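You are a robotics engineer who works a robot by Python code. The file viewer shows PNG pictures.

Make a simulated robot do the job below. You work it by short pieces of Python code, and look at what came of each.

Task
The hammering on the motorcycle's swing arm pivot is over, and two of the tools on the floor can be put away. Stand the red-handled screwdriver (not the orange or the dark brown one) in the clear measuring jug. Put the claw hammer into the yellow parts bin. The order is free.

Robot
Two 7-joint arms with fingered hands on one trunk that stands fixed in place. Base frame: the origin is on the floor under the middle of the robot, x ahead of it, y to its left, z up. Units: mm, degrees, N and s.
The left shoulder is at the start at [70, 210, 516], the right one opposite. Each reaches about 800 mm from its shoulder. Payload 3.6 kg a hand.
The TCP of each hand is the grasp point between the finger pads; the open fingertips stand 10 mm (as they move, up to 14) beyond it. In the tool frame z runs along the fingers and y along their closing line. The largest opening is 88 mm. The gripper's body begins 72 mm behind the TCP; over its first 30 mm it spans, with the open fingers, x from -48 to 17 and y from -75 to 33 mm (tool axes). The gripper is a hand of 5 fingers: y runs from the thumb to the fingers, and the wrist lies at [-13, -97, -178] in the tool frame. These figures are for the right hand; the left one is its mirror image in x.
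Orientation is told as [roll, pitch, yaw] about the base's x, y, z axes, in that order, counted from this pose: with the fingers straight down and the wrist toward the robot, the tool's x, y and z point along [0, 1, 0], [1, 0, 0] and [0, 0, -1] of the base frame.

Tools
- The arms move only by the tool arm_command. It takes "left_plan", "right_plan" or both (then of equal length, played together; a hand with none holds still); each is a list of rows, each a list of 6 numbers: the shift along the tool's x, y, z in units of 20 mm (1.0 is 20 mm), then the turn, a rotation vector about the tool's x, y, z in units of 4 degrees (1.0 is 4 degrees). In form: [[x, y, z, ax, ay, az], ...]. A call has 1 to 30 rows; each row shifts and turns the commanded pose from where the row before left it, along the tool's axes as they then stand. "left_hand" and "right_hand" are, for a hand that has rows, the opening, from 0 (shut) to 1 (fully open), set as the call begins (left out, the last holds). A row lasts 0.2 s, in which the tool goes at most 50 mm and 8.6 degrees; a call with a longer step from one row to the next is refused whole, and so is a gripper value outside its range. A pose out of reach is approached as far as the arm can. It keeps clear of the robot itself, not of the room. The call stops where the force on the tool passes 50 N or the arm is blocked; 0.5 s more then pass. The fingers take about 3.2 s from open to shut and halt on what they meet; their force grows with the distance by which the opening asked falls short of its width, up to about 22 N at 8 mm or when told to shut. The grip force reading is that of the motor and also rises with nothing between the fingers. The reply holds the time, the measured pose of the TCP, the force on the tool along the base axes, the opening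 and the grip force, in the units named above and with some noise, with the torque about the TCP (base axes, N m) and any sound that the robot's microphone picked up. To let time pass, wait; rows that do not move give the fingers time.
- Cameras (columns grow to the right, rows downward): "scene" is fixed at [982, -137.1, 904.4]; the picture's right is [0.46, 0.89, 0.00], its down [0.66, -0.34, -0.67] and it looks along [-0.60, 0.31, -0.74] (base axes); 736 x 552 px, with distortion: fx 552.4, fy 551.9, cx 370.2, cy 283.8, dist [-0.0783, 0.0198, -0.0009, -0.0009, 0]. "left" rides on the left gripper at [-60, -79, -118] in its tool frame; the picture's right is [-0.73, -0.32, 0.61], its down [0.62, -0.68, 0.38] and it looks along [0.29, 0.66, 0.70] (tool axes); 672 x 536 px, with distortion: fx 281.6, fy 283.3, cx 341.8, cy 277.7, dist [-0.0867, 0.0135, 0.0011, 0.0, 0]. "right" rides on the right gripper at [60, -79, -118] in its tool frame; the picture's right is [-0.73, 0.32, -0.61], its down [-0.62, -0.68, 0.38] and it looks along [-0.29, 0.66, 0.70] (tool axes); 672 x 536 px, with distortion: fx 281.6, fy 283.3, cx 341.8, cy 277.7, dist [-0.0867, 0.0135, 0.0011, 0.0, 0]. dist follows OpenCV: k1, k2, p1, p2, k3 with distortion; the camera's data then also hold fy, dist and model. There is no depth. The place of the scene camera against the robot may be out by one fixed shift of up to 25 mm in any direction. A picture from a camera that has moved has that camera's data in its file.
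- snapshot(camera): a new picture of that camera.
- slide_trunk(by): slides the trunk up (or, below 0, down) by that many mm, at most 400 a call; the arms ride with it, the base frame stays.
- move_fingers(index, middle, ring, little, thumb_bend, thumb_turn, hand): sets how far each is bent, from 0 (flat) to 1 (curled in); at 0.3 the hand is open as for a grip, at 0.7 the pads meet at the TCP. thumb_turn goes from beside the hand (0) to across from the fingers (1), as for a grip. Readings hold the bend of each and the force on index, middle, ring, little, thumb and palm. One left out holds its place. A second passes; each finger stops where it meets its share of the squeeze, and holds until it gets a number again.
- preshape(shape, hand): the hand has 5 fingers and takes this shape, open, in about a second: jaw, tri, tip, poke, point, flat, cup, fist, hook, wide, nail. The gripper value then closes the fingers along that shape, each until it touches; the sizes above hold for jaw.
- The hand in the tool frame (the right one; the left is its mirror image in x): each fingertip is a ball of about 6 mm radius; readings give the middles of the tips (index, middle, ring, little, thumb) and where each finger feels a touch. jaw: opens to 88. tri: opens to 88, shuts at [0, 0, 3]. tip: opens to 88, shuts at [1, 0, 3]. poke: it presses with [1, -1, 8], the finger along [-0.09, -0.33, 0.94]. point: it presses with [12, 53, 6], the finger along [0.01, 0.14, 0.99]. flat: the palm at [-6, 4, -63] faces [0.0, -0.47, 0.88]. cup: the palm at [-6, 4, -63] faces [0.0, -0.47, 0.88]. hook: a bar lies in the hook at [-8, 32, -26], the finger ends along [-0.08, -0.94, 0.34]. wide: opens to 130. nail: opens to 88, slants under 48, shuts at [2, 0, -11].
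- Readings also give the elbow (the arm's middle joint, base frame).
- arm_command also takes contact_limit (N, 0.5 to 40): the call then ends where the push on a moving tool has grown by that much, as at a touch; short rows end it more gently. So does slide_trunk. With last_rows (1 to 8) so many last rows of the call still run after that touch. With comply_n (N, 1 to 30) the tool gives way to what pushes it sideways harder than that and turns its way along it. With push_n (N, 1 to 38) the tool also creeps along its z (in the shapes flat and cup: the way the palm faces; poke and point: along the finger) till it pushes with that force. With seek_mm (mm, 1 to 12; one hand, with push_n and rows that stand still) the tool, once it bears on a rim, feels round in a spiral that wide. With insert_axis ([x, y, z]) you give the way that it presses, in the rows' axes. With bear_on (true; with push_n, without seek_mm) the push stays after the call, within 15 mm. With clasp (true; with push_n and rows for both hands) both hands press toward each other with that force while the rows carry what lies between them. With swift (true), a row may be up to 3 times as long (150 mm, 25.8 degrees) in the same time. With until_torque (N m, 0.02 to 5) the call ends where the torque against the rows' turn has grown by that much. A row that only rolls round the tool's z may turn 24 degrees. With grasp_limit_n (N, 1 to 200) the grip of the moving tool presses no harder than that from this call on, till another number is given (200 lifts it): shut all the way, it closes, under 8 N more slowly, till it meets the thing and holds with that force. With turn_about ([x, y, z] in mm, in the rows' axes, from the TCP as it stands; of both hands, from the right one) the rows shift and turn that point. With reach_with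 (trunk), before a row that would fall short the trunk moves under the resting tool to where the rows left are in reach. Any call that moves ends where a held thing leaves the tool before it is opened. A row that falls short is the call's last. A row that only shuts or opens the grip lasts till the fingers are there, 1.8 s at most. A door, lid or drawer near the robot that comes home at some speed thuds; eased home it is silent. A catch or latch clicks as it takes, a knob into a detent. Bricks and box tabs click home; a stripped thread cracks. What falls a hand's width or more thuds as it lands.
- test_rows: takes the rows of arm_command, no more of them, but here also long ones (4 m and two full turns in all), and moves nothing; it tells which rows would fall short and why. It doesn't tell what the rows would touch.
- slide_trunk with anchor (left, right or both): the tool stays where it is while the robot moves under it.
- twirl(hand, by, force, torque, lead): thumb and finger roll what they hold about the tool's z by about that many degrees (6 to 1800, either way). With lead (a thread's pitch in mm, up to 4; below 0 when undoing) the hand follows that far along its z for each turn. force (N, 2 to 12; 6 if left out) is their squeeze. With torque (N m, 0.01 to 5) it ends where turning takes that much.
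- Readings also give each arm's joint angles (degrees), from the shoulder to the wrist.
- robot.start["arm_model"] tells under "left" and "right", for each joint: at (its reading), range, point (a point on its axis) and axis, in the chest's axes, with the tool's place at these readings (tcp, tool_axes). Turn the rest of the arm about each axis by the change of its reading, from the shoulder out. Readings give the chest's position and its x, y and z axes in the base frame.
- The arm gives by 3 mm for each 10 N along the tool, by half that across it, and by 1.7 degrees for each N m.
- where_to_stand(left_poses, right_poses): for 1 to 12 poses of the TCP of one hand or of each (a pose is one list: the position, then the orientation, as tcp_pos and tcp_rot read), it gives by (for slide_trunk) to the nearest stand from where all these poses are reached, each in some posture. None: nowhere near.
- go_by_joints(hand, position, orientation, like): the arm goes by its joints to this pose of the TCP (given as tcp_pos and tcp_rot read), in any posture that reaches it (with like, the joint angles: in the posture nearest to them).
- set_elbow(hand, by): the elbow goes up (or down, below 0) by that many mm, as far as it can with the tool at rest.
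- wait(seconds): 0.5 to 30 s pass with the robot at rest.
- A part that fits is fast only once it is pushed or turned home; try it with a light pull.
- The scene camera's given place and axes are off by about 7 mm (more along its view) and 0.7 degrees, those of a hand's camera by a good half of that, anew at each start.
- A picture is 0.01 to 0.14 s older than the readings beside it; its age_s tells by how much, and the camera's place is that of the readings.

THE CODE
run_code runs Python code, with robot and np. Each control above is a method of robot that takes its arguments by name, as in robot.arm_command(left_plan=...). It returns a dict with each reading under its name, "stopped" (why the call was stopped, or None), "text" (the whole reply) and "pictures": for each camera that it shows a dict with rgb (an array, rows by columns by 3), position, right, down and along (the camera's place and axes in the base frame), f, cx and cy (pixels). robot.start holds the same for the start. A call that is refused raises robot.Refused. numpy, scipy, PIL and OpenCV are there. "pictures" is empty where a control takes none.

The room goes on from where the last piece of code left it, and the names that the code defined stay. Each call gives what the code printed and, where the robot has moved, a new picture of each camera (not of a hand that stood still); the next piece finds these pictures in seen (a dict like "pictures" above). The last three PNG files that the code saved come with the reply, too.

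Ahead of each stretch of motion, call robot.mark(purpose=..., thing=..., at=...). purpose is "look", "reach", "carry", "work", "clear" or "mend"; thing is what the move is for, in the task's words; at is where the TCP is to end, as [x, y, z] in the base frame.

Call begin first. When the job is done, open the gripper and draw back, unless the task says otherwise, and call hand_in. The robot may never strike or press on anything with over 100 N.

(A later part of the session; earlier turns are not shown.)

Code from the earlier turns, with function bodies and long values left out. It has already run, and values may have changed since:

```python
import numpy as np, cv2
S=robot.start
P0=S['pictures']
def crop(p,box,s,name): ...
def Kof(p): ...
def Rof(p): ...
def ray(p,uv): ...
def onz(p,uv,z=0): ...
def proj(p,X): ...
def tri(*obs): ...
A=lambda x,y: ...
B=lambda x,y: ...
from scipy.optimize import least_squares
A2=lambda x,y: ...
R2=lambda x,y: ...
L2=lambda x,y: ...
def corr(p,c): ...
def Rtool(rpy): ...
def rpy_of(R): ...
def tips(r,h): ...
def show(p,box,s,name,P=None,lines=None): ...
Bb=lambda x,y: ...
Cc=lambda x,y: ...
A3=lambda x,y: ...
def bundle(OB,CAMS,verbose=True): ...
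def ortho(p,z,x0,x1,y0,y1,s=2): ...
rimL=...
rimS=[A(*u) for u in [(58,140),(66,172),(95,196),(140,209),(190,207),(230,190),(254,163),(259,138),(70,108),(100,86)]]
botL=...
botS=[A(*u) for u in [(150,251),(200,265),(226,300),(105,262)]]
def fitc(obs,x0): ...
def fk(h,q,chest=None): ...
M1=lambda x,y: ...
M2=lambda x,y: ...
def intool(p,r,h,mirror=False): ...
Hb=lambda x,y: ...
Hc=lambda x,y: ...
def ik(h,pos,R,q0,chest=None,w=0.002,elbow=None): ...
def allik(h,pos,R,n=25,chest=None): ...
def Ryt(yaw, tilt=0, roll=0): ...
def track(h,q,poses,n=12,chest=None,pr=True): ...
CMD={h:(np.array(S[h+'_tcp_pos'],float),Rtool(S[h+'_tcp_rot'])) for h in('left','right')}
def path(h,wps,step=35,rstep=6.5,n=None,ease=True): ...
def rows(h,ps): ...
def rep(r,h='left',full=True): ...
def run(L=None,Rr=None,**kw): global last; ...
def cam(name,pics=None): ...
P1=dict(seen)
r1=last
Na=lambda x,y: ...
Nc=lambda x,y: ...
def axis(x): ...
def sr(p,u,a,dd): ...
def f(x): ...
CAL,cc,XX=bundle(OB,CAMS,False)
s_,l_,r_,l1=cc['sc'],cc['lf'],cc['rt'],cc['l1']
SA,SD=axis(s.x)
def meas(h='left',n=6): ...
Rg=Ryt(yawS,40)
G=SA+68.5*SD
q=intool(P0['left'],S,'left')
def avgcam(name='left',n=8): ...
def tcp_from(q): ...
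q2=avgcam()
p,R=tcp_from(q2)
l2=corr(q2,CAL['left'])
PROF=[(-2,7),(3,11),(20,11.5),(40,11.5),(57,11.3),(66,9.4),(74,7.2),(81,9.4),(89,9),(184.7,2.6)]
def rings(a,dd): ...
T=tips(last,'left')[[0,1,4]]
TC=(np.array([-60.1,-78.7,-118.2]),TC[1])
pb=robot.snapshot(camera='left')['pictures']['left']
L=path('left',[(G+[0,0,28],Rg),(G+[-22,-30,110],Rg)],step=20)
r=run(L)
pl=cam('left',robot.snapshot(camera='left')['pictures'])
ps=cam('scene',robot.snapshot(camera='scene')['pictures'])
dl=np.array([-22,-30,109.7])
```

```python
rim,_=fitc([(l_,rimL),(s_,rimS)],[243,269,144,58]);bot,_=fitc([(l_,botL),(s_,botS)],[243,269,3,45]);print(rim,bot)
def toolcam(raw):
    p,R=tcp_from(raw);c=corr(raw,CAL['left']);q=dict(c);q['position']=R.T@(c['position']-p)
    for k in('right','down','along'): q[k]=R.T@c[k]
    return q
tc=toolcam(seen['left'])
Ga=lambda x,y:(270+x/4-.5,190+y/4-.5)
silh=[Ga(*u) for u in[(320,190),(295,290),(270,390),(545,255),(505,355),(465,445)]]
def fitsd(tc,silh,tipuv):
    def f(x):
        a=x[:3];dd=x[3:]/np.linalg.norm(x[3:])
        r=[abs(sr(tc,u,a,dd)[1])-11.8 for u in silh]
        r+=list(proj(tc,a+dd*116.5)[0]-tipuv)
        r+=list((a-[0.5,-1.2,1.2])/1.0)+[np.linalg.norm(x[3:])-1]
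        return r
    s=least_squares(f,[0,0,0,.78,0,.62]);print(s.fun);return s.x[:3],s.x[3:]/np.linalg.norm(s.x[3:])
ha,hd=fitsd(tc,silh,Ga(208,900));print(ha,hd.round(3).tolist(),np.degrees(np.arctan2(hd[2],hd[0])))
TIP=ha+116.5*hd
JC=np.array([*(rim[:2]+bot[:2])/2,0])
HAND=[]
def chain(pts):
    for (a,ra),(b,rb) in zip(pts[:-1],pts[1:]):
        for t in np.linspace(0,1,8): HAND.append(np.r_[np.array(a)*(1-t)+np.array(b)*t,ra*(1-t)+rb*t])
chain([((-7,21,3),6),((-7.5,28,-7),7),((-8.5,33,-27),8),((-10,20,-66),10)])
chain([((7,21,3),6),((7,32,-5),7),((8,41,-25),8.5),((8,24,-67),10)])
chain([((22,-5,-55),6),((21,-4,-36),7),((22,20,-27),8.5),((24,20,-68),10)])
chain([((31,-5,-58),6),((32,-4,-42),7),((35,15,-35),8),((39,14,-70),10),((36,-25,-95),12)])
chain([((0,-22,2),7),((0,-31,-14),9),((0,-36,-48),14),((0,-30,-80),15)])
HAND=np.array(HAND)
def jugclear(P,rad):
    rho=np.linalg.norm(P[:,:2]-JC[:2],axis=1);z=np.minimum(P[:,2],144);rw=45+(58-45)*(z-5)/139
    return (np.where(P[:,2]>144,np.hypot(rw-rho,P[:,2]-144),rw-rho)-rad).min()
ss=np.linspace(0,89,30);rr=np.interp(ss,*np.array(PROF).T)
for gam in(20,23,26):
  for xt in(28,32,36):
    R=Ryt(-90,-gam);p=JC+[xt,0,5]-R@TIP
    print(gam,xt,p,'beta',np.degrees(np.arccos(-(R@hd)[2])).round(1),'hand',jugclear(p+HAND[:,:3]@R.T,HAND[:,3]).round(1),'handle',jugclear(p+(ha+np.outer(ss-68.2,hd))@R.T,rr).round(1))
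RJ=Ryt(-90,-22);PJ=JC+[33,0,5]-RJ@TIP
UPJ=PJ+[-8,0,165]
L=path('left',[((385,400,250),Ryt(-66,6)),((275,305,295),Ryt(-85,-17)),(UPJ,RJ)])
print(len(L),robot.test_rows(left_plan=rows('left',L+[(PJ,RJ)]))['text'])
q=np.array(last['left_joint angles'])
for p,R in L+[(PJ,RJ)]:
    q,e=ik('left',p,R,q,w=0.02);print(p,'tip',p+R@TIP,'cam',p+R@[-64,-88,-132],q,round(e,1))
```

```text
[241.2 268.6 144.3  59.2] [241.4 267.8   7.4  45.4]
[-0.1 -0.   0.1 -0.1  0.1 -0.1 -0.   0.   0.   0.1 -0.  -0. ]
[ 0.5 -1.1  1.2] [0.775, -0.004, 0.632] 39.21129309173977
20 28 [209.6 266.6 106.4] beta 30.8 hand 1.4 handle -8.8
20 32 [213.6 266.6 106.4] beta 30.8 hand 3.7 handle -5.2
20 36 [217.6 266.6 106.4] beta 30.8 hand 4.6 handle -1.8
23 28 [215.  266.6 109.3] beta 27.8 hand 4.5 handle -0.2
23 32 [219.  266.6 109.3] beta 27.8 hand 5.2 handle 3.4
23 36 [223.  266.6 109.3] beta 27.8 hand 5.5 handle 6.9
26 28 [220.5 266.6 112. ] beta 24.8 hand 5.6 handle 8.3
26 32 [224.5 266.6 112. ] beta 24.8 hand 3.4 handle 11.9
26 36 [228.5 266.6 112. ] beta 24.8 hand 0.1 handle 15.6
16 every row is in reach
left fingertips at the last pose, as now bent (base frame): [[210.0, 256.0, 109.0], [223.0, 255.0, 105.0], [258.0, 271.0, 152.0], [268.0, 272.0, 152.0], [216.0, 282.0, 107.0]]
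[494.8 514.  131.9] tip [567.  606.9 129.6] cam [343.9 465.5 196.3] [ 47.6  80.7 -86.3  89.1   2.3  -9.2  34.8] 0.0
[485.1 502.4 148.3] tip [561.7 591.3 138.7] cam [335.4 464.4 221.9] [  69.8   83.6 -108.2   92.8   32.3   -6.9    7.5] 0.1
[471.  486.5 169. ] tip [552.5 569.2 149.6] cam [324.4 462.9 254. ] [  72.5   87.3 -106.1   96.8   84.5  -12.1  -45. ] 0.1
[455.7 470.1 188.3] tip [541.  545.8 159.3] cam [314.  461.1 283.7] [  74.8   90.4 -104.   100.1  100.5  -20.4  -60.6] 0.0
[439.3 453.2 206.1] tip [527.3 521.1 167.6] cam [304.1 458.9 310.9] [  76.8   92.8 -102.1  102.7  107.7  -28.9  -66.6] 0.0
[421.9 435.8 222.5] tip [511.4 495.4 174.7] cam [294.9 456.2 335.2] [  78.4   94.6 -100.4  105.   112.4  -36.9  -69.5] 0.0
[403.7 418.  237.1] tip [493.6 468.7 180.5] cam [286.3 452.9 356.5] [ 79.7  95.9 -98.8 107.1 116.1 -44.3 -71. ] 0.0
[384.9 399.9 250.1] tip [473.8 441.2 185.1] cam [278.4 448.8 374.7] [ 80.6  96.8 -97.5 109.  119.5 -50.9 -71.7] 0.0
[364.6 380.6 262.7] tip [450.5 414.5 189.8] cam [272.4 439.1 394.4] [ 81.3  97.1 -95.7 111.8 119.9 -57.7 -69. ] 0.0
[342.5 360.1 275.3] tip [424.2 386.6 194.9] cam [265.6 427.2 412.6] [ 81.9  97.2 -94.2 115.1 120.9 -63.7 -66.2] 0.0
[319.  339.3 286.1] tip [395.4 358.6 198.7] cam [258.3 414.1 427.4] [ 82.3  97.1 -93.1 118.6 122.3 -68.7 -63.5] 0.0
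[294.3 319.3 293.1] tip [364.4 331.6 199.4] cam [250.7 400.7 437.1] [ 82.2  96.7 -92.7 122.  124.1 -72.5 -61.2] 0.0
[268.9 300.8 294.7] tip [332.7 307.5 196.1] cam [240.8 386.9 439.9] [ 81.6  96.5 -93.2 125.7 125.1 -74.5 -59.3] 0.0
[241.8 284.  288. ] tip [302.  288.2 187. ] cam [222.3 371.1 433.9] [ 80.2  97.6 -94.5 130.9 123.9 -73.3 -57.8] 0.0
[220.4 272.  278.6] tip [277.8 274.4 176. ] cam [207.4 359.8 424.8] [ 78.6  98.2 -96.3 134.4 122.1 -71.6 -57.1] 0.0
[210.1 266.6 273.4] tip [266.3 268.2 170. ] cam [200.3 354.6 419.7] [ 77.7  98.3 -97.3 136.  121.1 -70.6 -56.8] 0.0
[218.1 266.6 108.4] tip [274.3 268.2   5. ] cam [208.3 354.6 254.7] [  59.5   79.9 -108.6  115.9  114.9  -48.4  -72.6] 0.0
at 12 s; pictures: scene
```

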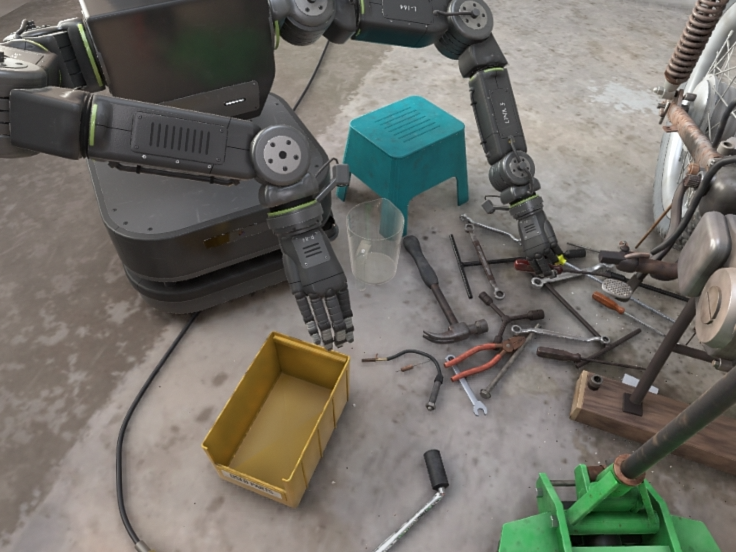

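```python
print('base',[onz(s_,u,25) for u in[(170,313),(230,300),(285,281),(333,222)]],[onz(s_,u,200) for u in[(140,240),(260,207),(327,165),(280,96)]])
RJ=Ryt(-90,-23.5);PJ=JC+[32,0,5]-RJ@TIP
robot.mark(purpose='carry',thing='red-handled screwdriver',at=[float(v) for v in PJ])
L=path('left',[((385,400,248),Ryt(-66,6)),((270,300,290),Ryt(-85,-18)),(PJ+[-5,2,160],RJ),(PJ+[-7,0,85],RJ)])
print(len(L),min(jugclear((p+R@TIP)[None],3) if (p+R@TIP)[2]<190 else 99 for p,R in L if np.linalg.norm((p+R@TIP-JC)[:2])<100))
r=run(L);rep(r)
```

```text
base [array([ 187.4, -170. ,   25. ]), array([209.3, -49.8,  25. ]), array([211.4,  71.2,  25. ]), array([ 88.4, 240.2,  25. ])] [array([ 151.1, -171.3,  200. ]), array([164.2,  57.2, 200. ]), array([ 99.9, 228.3, 200. ]), array([-207.9,  241.2,  200. ])]
18 24.949640287769753
t 16.5 stopped None
  tcp_pos [212.1, 266.9, 195.6]
  tcp_rot [-23.6, 0.0, -90.0]
  force [0.5, -0.4, -1.5]
  ft_torque [-0.01, 0.0, 0.0]
  gripper_width 15.3
  gripper_force 14.1
  bend [0.66, 0.65, 1.0, 1.0, 0.61, 1.0]
  finger forces [5.4, 6.6, 0.0, 0.1, 11.4, 0.0]
  fingertips [[-6.1, 10.6, 3.4], [8.1, 11.9, 2.3], [22.3, -4.7, -55.0], [31.4, -4.7, -58.3], [0.3, -14.9, 2.1]]
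  joint angles [89.8, 90.7, -125.2, 127.9, 115.4, -60.4, -63.5]
  elbow [89.0, 518.2, 498.3]
  left_touch [[-7.3, 8.3, 0.3], [7.1, 9.1, 5.4], None, None, [1.2, -11.2, 1.1]]
  left joints allow a turn about the tool's z of [90.0, -40.0]
  chest [1.0, 1.5, 515.8]  cmd [212.9 266.6 194.8] [-23.5   0.  -90. ]
at 16 s; pictures: scene, left
```

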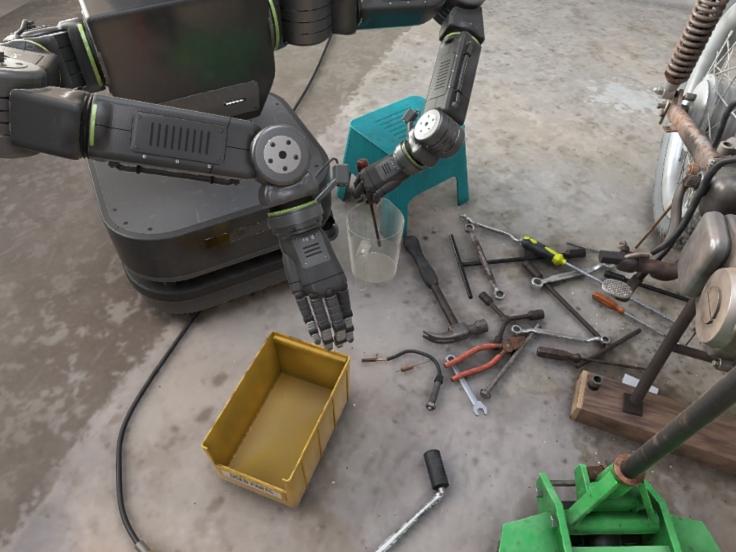

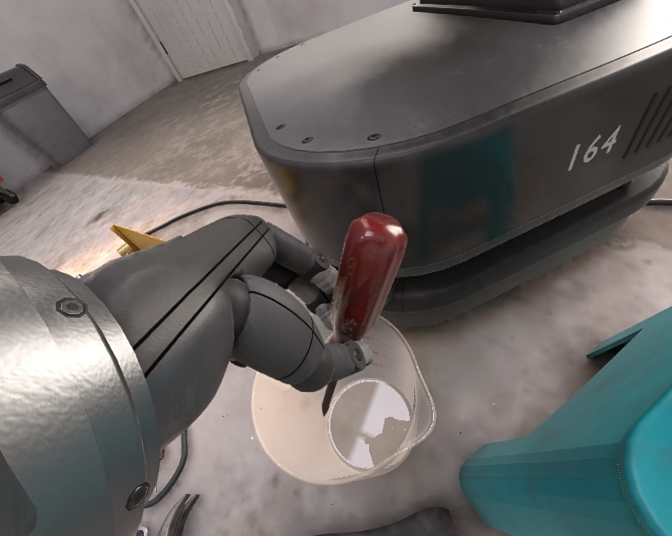

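```python
P3=dict(seen);l3=cam('left');s3=cam('scene');p,R=tcp_from(seen['left']);print(p,rpy_of(R))
th=np.linspace(0,2*np.pi,60)
circ=lambda c:np.c_[c[0]+c[3]*np.cos(th),c[1]+c[3]*np.sin(th),np.full(60,c[2])]
show(l3,(230,190,480,510),3.5,'a.png',[p+R@TIP],[circ(rim),circ(bot)]+rings(p+R@(ha-68.2*hd),R@hd))
show(s3,(320,90,480,295),5.5,'b.png',np.r_[[p+R@TIP],(p+HAND[:,:3]@R.T)[::4]],[circ(rim),circ(bot)])
print('stool corner',tri((l3,(625,455)),(s_,A3(410,412))))
```

```text
[213.7 267.8 196. ] [-23.6  -0.1 -89.9]
stool corner (array([148. , 365.1, 208.2]), [3.0, 3.0])
at 16 s; pictures: a.png, b.png
```

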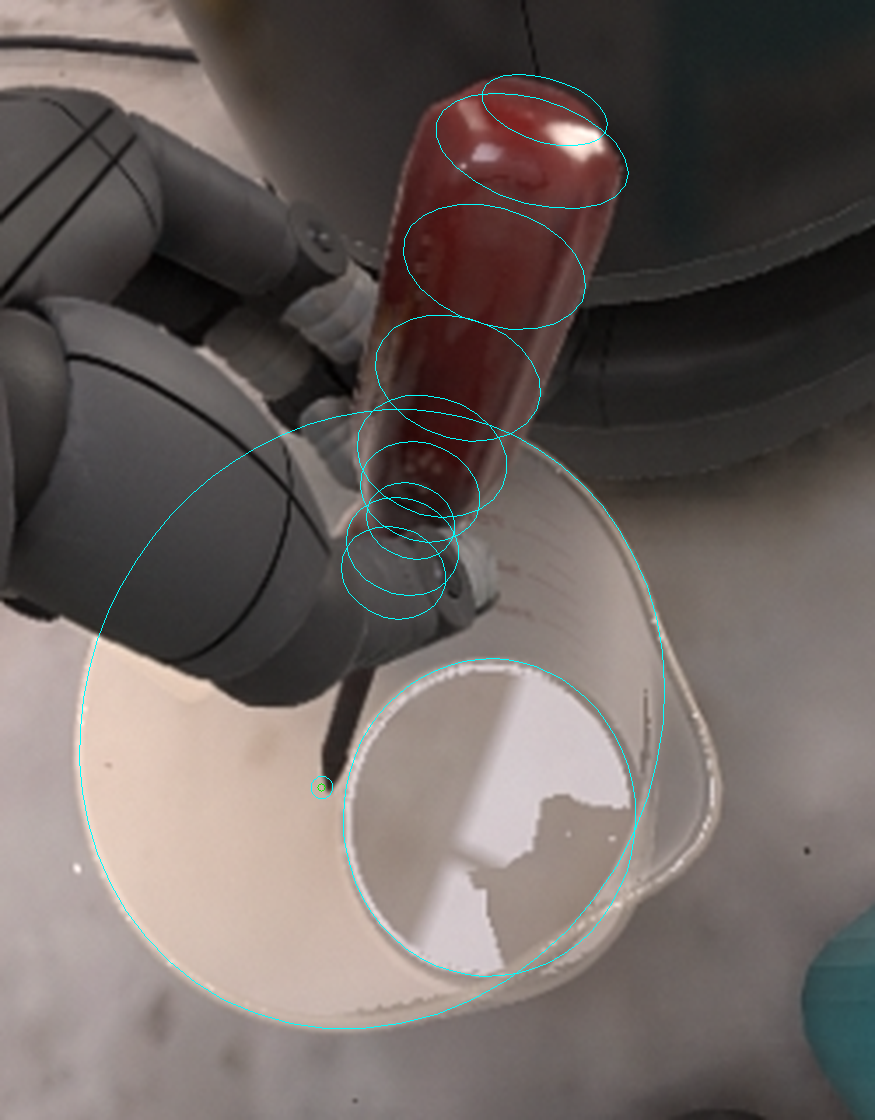

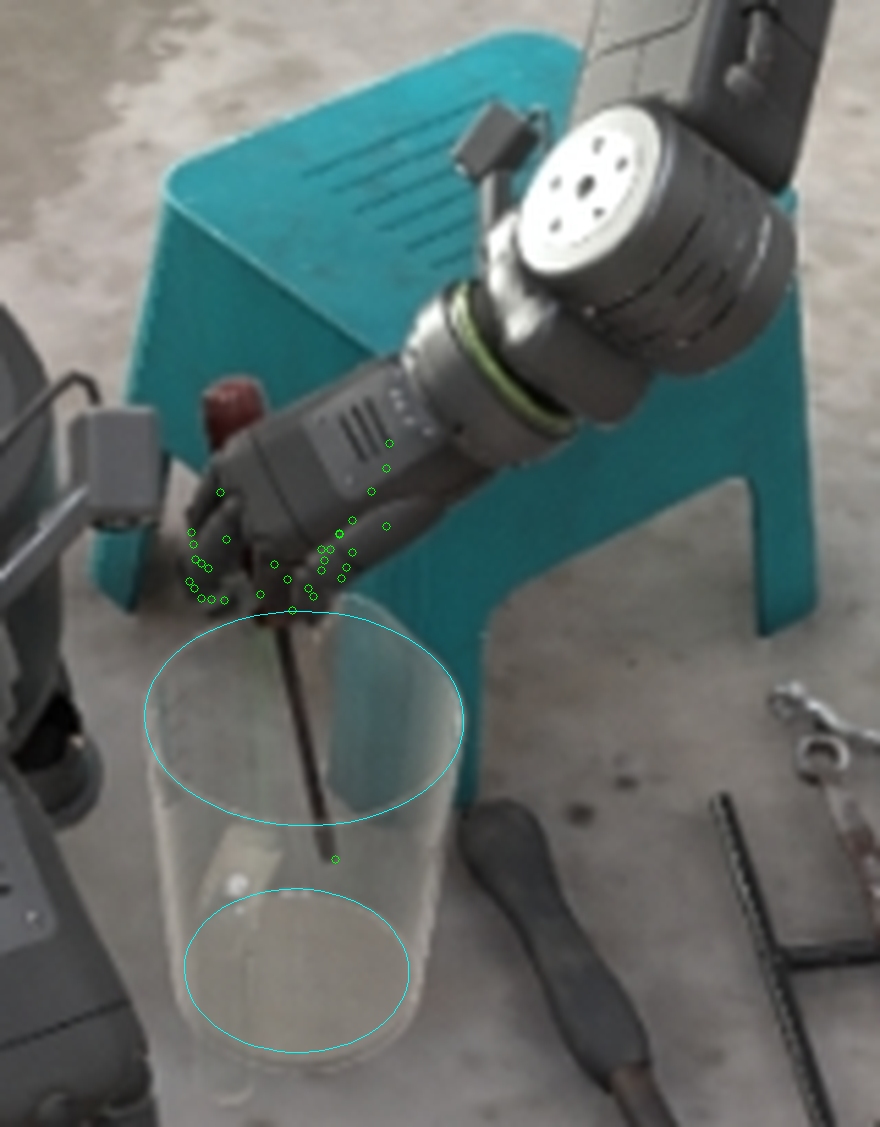

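```python
r=run(path('left',[(PJ+[-2,0,20],RJ)],step=17,ease=False));rep(r,full=False)
r=run(path('left',[(PJ+[0,0,8],RJ),(PJ+[0,0,-1],RJ)],step=3,ease=False),contact_limit=2.0);rep(r)
raw=robot.snapshot(camera='left')['pictures'];l4=cam('left',raw);s4=cam('scene',robot.snapshot(camera='scene')['pictures']);p,R=tcp_from(raw['left']);print(p,p+R@TIP)
show(l4,(170,170,500,536),3,'a.png',[p+R@TIP],[circ(rim),circ(bot)]+rings(p+R@(ha-68.2*hd),R@hd))
show(s4,(320,120,480,295),6,'b.png',[p+R@TIP],[circ(rim),circ(bot)])
```

```text
t 17.9 stopped None
  tcp_pos [217.3, 268.0, 130.2]
  tcp_rot [-23.5, -0.1, -89.9]
  force [0.0, -0.9, -0.8]
  ft_torque [-0.03, -0.02, 0.02]
  gripper_width 15.3
  gripper_force 14.2
  left_touch [[-6.1, 8.3, 0.1], [7.4, 8.0, 5.5], None, None, [1.6, -11.0, 1.7]]
  left joints allow a turn about the tool's z of [160.0, -80.0]
  chest [1.0, 1.4, 516.0]  cmd [217.9 266.6 129.8] [-23.5   0.  -90. ]
t 20.0 stopped None
  tcp_pos [219.2, 266.3, 109.2]
  tcp_rot [-23.5, -0.1, -90.0]
  force [0.1, 0.3, -1.0]
  ft_torque [0.04, 0.01, 0.02]
  gripper_width 15.3
  gripper_force 13.5
  bend [0.66, 0.65, 1.0, 1.0, 0.61, 1.0]
  finger forces [5.4, 7.1, 0.0, 0.1, 11.4, 0.0]
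  fingertips [[-6.1, 10.6, 3.4], [7.1, 12.1, 2.3], [22.3, -4.7, -55.0], [31.4, -4.7, -58.3], [0.3, -14.9, 2.1]]
  joint angles [72.6, 78.2, -123.0, 115.0, 118.6, -47.2, -74.0]
  elbow [144.9, 507.5, 472.9]
  left_touch [[-6.5, 8.0, 0.0], [6.8, 8.9, 5.3], None, None, [1.7, -11.1, 1.1]]
  left joints allow a turn about the tool's z of [150.0, -40.0]
  chest [1.1, 1.4, 516.0]  cmd [219.9 266.6 108.8] [-23.5   0.  -90. ]
[220.  268.2 110. ] [273.4 269.8   5.2]
at 20 s; pictures: scene, left, a.png, b.png
```

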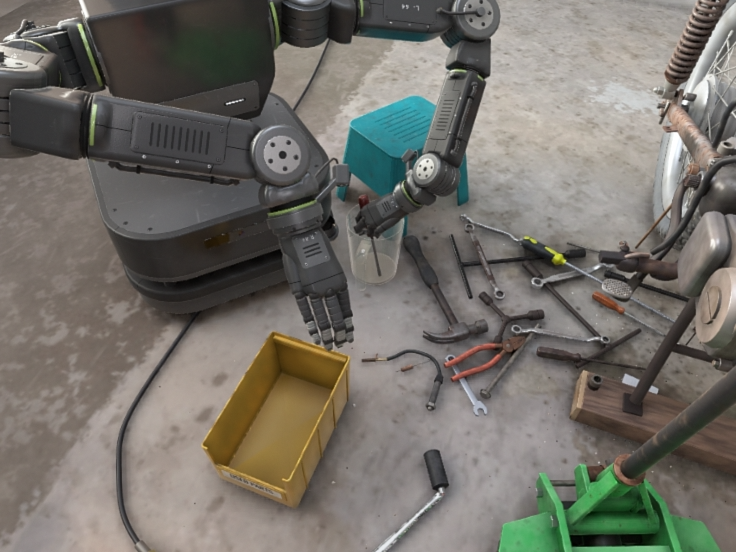

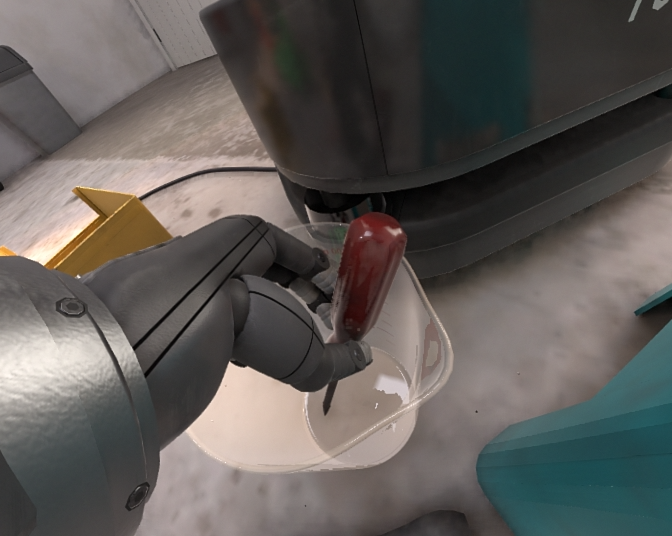

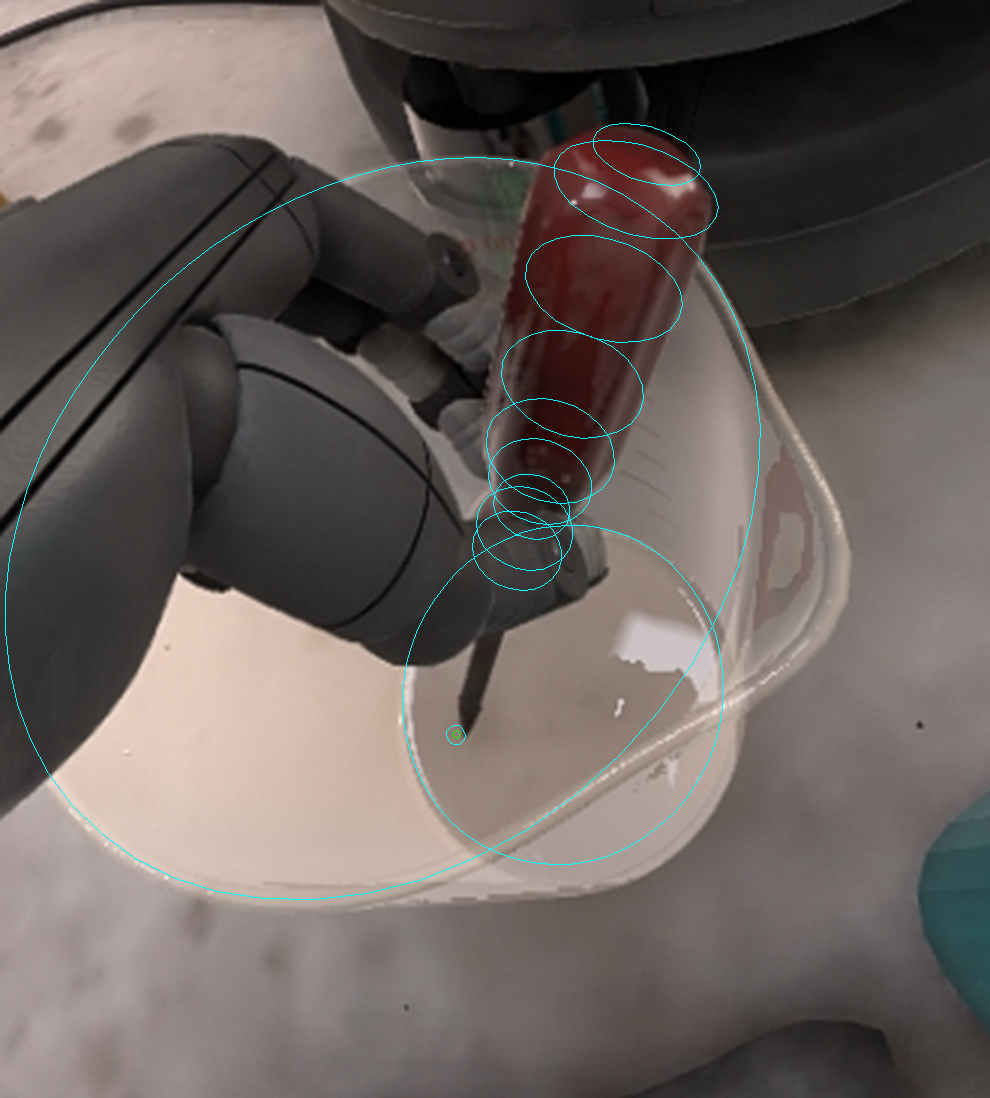

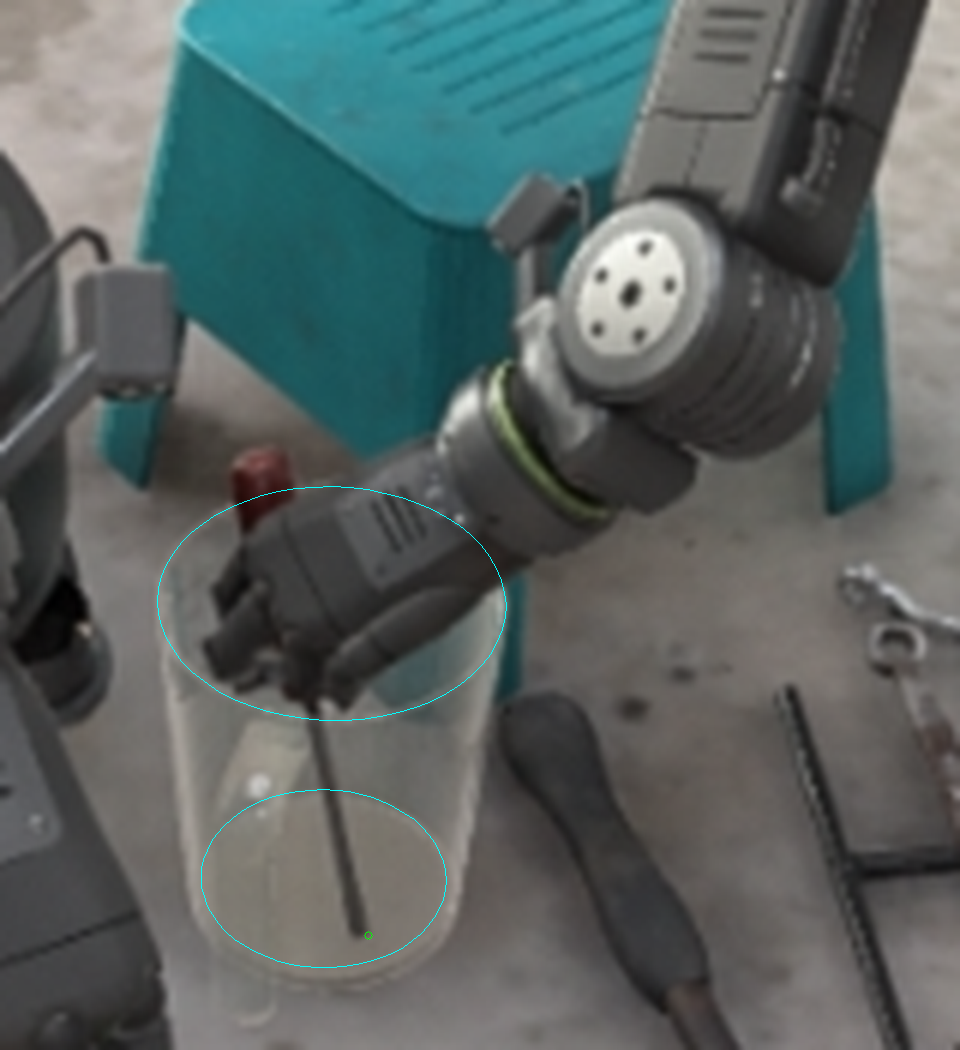

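```python
OUT=PJ+[26,0,95]
robot.mark(purpose='clear',thing='red-handled screwdriver',at=[float(v) for v in OUT])
r=run([CMD['left']],left_hand=0.33);rep(r)
raw=robot.snapshot(camera='left')['pictures'];l4=cam('left',raw);s4=cam('scene',robot.snapshot(camera='scene')['pictures'])
show(l4,(170,170,500,536),3,'a.png',None,[circ(rim),circ(bot)])
show(s4,(320,120,480,295),6,'b.png',None,[circ(rim),circ(bot)])
```

```text
t 21.7 stopped None
  tcp_pos [219.3, 266.4, 109.6]
  tcp_rot [-23.5, -0.1, -89.9]
  force [0.3, -0.4, -1.5]
  ft_torque [0.03, -0.01, -0.01]
  gripper_width 29.5
  gripper_force 0.1
  bend [0.57, 0.57, 0.96, 0.97, 0.56, 1.0]
  finger forces [0.0, 0.0, 0.0, 0.1, 0.0, 0.1]
  fingertips [[-8.1, 19.4, 3.9], [6.5, 20.7, 4.1], [20.9, -5.0, -47.8], [30.1, -7.3, -53.8], [0.8, -21.9, 2.1]]
  joint angles [72.6, 78.3, -122.9, 115.1, 118.5, -47.2, -73.9]
  elbow [144.9, 507.5, 472.9]
  left_mean force [0.0, -0.21, -0.51]
  right_mean force [-0.15, 0.17, 0.19]
  left joints allow a turn about the tool's z of [150.0, -40.0]
  chest [1.1, 1.4, 516.0]  cmd [219.9 266.6 108.8] [-23.5   0.  -90. ]
at 22 s; pictures: scene, left, a.png, b.png
```

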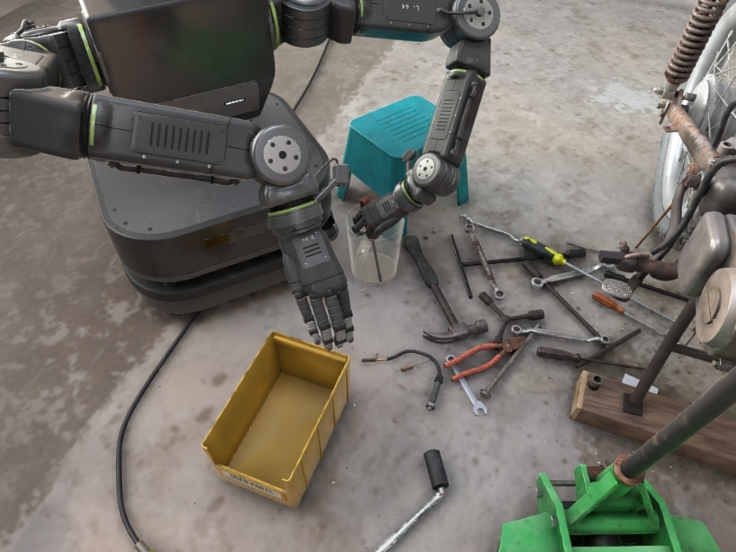

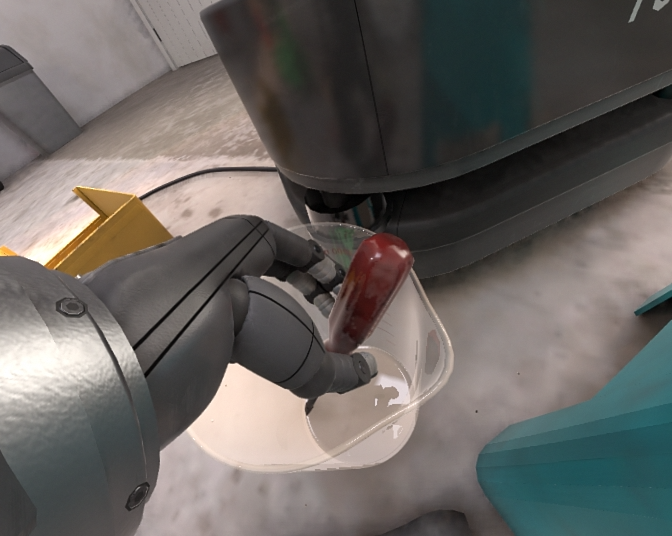

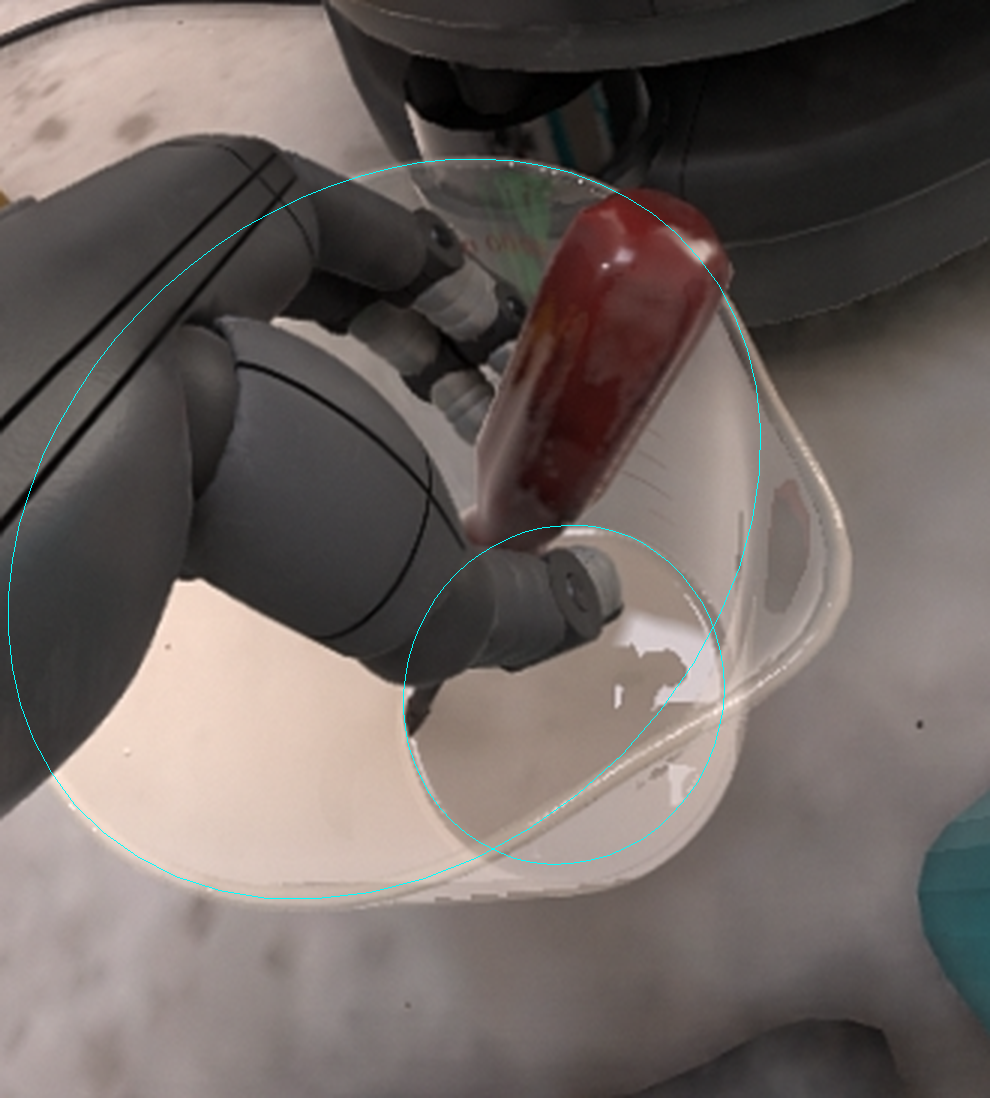

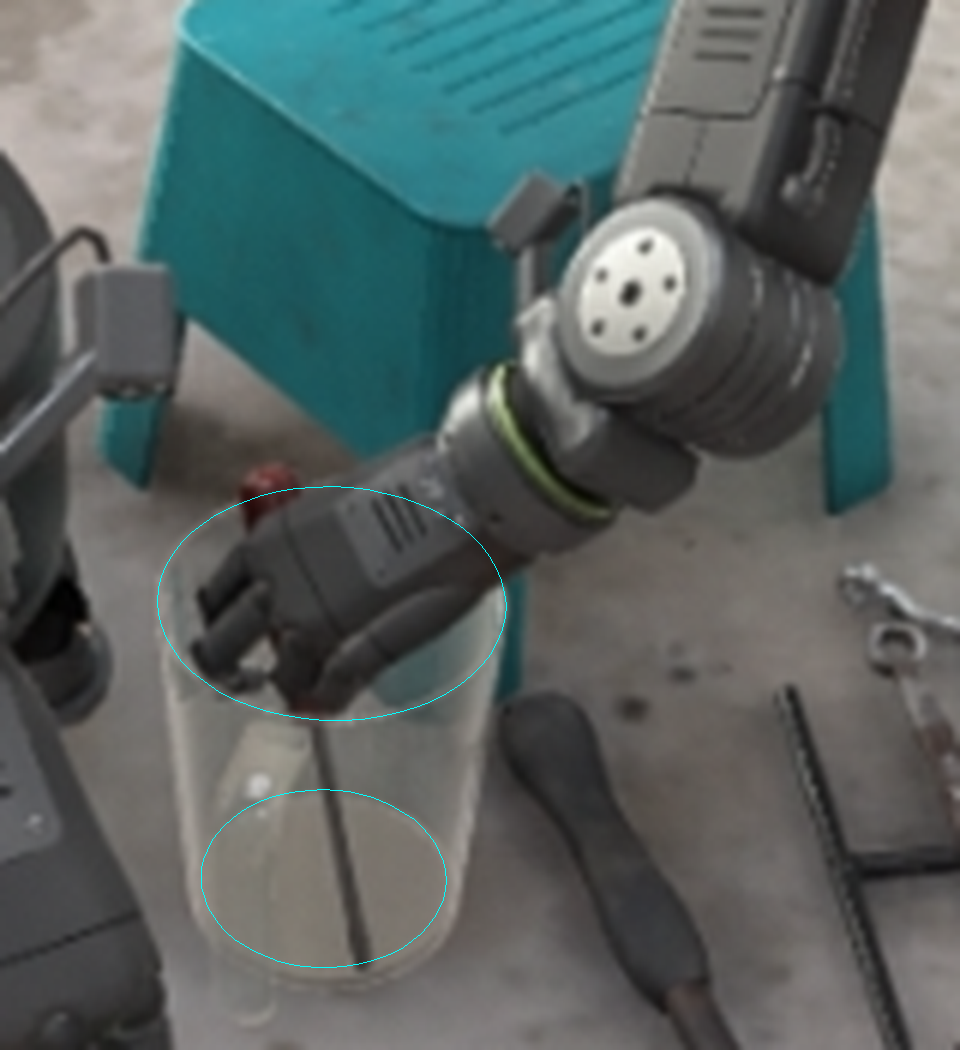

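```python
hb=onz(l_,B(812,828),14);hg=onz(l_,B(642,495),14);hh=onz(l_,B(548,320),14.5);print(hb,hg,hh)
HD=(hh-hb);HD[2]=0;HD/=np.linalg.norm(HD);HN=np.array([-HD[1],HD[0],0]);face=np.array([495,390.7,14.5])
HC=hh+HD*((face-hh)@HD);print(HC,np.degrees(np.arctan2(HD[1],HD[0])),(hg-hh)@HN)
yawH=np.degrees(np.arctan2(HD[1],HD[0]))-90
RH=Ryt(yawH,0,8);GH=HC-66*HD;GH[2]=13
PREH=GH+[0,0,95]
L1=path('left',[(PJ+[9,0,40],RJ)],step=10,ease=False)
sv=CMD['left'];CMD['left']=L1[-1]
L2_=path('left',[(PJ+[34,4,92],RJ),((330,305,195),Ryt(-95,-10,4)),(GH+[-12,-5,135],RH),(PREH,RH)],step=26);CMD['left']=sv
L=L1+L2_
print([round(jugclear(p+HAND[:,:3]@R.T,HAND[:,3]),1) for p,R in L if np.linalg.norm((p-JC)[:2])<120])
Rr=path('right',[((420,-390,400),Rtool([0,0,0]))],n=len(L))
tx=robot.test_rows(left_plan=rows('left',L),right_plan=rows('right',Rr))['text'];print(len(L),tx)
if 'every row is in reach' in tx:
    robot.mark(purpose='clear',thing='clear measuring jug',at=[float(v) for v in PREH])
    r=run(L,Rr);rep(r);rep(r,'right')
    robot.mark(purpose='reach',thing='claw hammer',at=[float(v) for v in GH])
    r=robot.preshape(shape='jaw',hand='left');last=r;rep(r)
```

```text
[206.  377.5  14. ] [357.7 353.1  14. ] [464.2 336.5  14.5]
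[485.9 333.1  14.5] -9.01522207693484 -0.2354115393266013
[np.float64(6.1), np.float64(6.9), np.float64(9.4), np.float64(13.6), np.float64(17.8), np.float64(24.0), np.float64(41.6), np.float64(55.6), np.float64(50.7), np.float64(44.0), np.float64(45.1), np.float64(50.6)]
18 every row is in reach
left fingertips at the last pose, as now bent (base frame): [[409.0, 326.0, 103.0], [424.0, 323.0, 102.0], [440.0, 339.0, 157.0], [450.0, 338.0, 162.0], [424.0, 365.0, 110.0]]
right fingertips at the last pose, as now bent (base frame): [[468.0, -385.0, 399.0], [469.0, -399.0, 398.0], [468.0, -413.0, 401.0], [466.0, -426.0, 417.0], [369.0, -390.0, 401.0]]
t 26.0 stopped None
  tcp_pos [420.8, 343.8, 108.5]
  tcp_rot [0.2, 8.0, -99.0]
  force [-0.2, -0.4, -0.4]
  ft_torque [-0.02, 0.01, -0.01]
  gripper_width 29.5
  gripper_force 0.1
  bend [0.57, 0.57, 0.95, 0.96, 0.56, 1.0]
  finger forces [0.0, 0.1, 0.0, 0.0, 0.0, 0.0]
  fingertips [[-8.1, 19.4, 3.9], [6.5, 20.7, 4.1], [20.8, -5.8, -45.4], [29.7, -7.4, -52.6], [0.8, -21.9, 2.1]]
  joint angles [75.3, 65.8, -111.2, 86.5, 121.0, -53.2, -97.1]
  elbow [211.8, 479.5, 466.1]
  left joints allow a turn about the tool's z of [130.0, -40.0]
  right joints allow a turn about the tool's z of [10.0, -10.0]
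  chest [0.7, 0.2, 515.7]  cmd [420.7 343.4 108. ] [  0.   8. -99.]
t 26.0 stopped None
  tcp_pos [418.9, -390.3, 400.9]
  tcp_rot [0.0, 0.0, 0.1]
  force [0.6, -0.1, -0.1]
  ft_torque [-0.01, -0.04, 0.02]
  gripper_width 87.9
  gripper_force 0.1
  bend [0.3, 0.3, 0.3, 0.3, 0.3, 0.97]
  finger forces [0.0, 0.0, 0.1, 0.0, 0.1, 0.1]
  fingertips [[5.2, 49.5, 2.1], [-9.3, 50.3, 2.5], [-22.9, 49.9, 0.7], [-36.3, 48.3, -15.6], [0.6, -49.7, 0.9]]
  joint angles [132.7, 98.1, -116.1, 126.1, -103.1, 74.1, -150.0]
  elbow [66.5, -517.9, 491.3]
  left joints allow a turn about the tool's z of [130.0, -40.0]
  right joints allow a turn about the tool's z of [10.0, -10.0]
  chest [0.7, 0.2, 515.7]  cmd [ 420. -390.  400.] [-0.  0.  0.]
t 26.9 stopped None
  tcp_pos [420.8, 343.8, 108.6]
  tcp_rot [0.2, 8.0, -99.0]
  force [-1.1, 0.0, 0.4]
  ft_torque [0.03, -0.04, 0.04]
  gripper_width 81.8
  gripper_force 0.2
  bend [0.31, 0.32, 0.36, 0.44, 0.33, 0.98]
  finger forces [0.0, 0.0, 0.0, 0.0, 0.1, 0.0]
  fingertips [[-5.9, 49.2, 2.0], [9.3, 47.3, 3.7], [22.5, 43.4, 1.9], [36.9, 37.9, -10.7], [0.1, -48.9, 2.1]]
  joint angles [75.4, 65.8, -111.2, 86.5, 121.0, -53.1, -97.1]
  elbow [214.2, 479.4, 467.5]
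  chest [0.7, 0.2, 515.7]  cmd [420.7 343.4 108. ] [  0.   8. -99.]
at 27 s; pictures: scene, right, left
```

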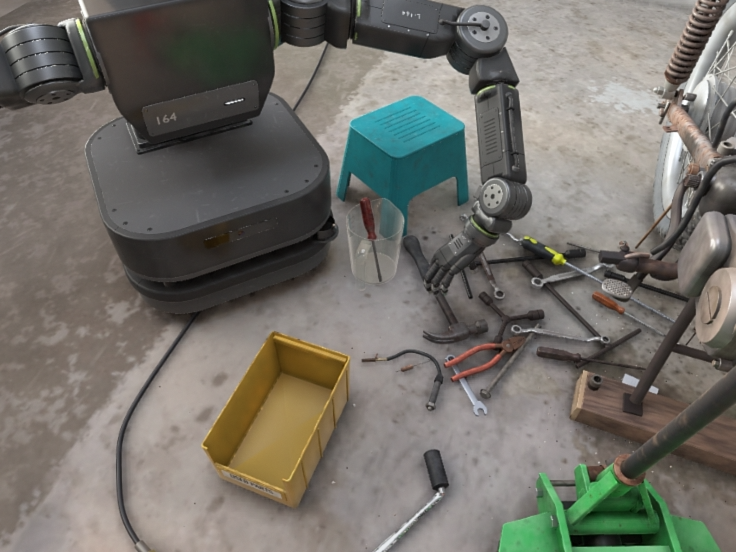

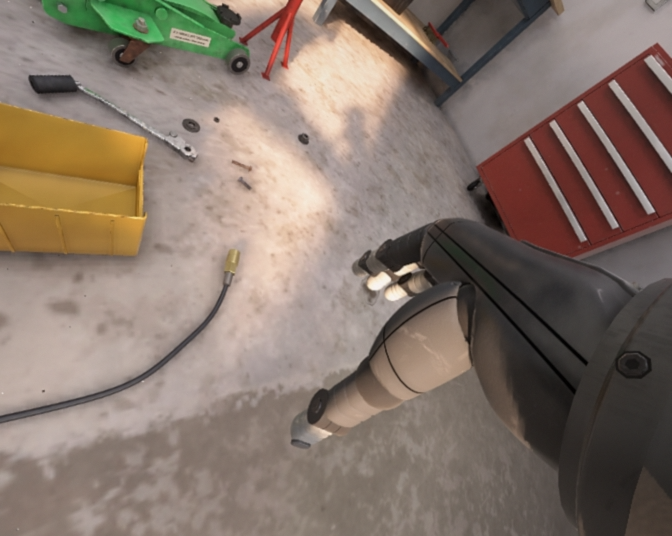

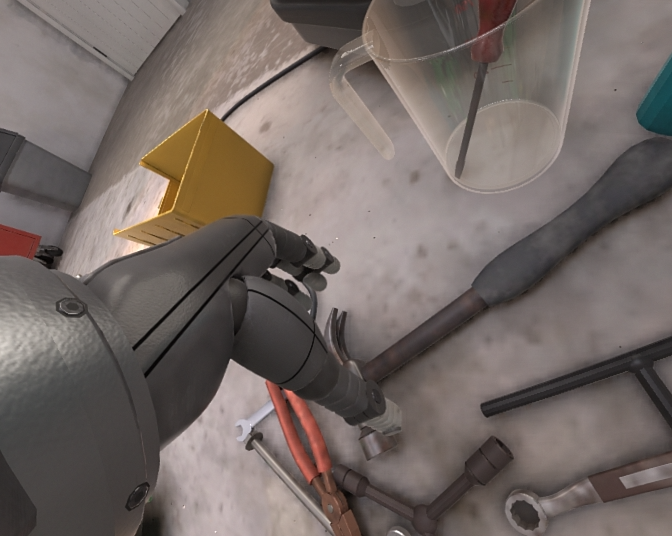

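```python
P5=dict(seen);l5=cam('left');r5=cam('right');s5=cam('scene')
def ringsP(a,dd,prof):
    u=np.cross(dd,[0,0,1.]);u/=np.linalg.norm(u);v=np.cross(dd,u);th=np.linspace(0,2*np.pi,25)
    return [a+s*dd+r*(np.outer(np.cos(th),u)+np.outer(np.sin(th),v)) for s,r in prof]
show(l5,(300,240,540,480),4.5,'a.png',[face,[453,268,14]],ringsP(HC,HD,[(-20,8),(-50,8),(-80,8),(-125,8)]))
BC=np.array([onz(s_,A2(*u),126) for u in [(762,254),(492,808),(102,657),(417,146)]]);print(BC)
show(l5,(100,90,290,260),5.5,'b.png',BC)
show(r5,(0,90,190,270),5.5,'c.png',BC)
```

```text
[[ 506.1   80.8  126. ]
 [ 658.8  -89.3  126. ]
 [ 552.7 -186.2  126. ]
 [ 401.   -16.4  126. ]]
at 27 s; pictures: a.png, b.png, c.png
```

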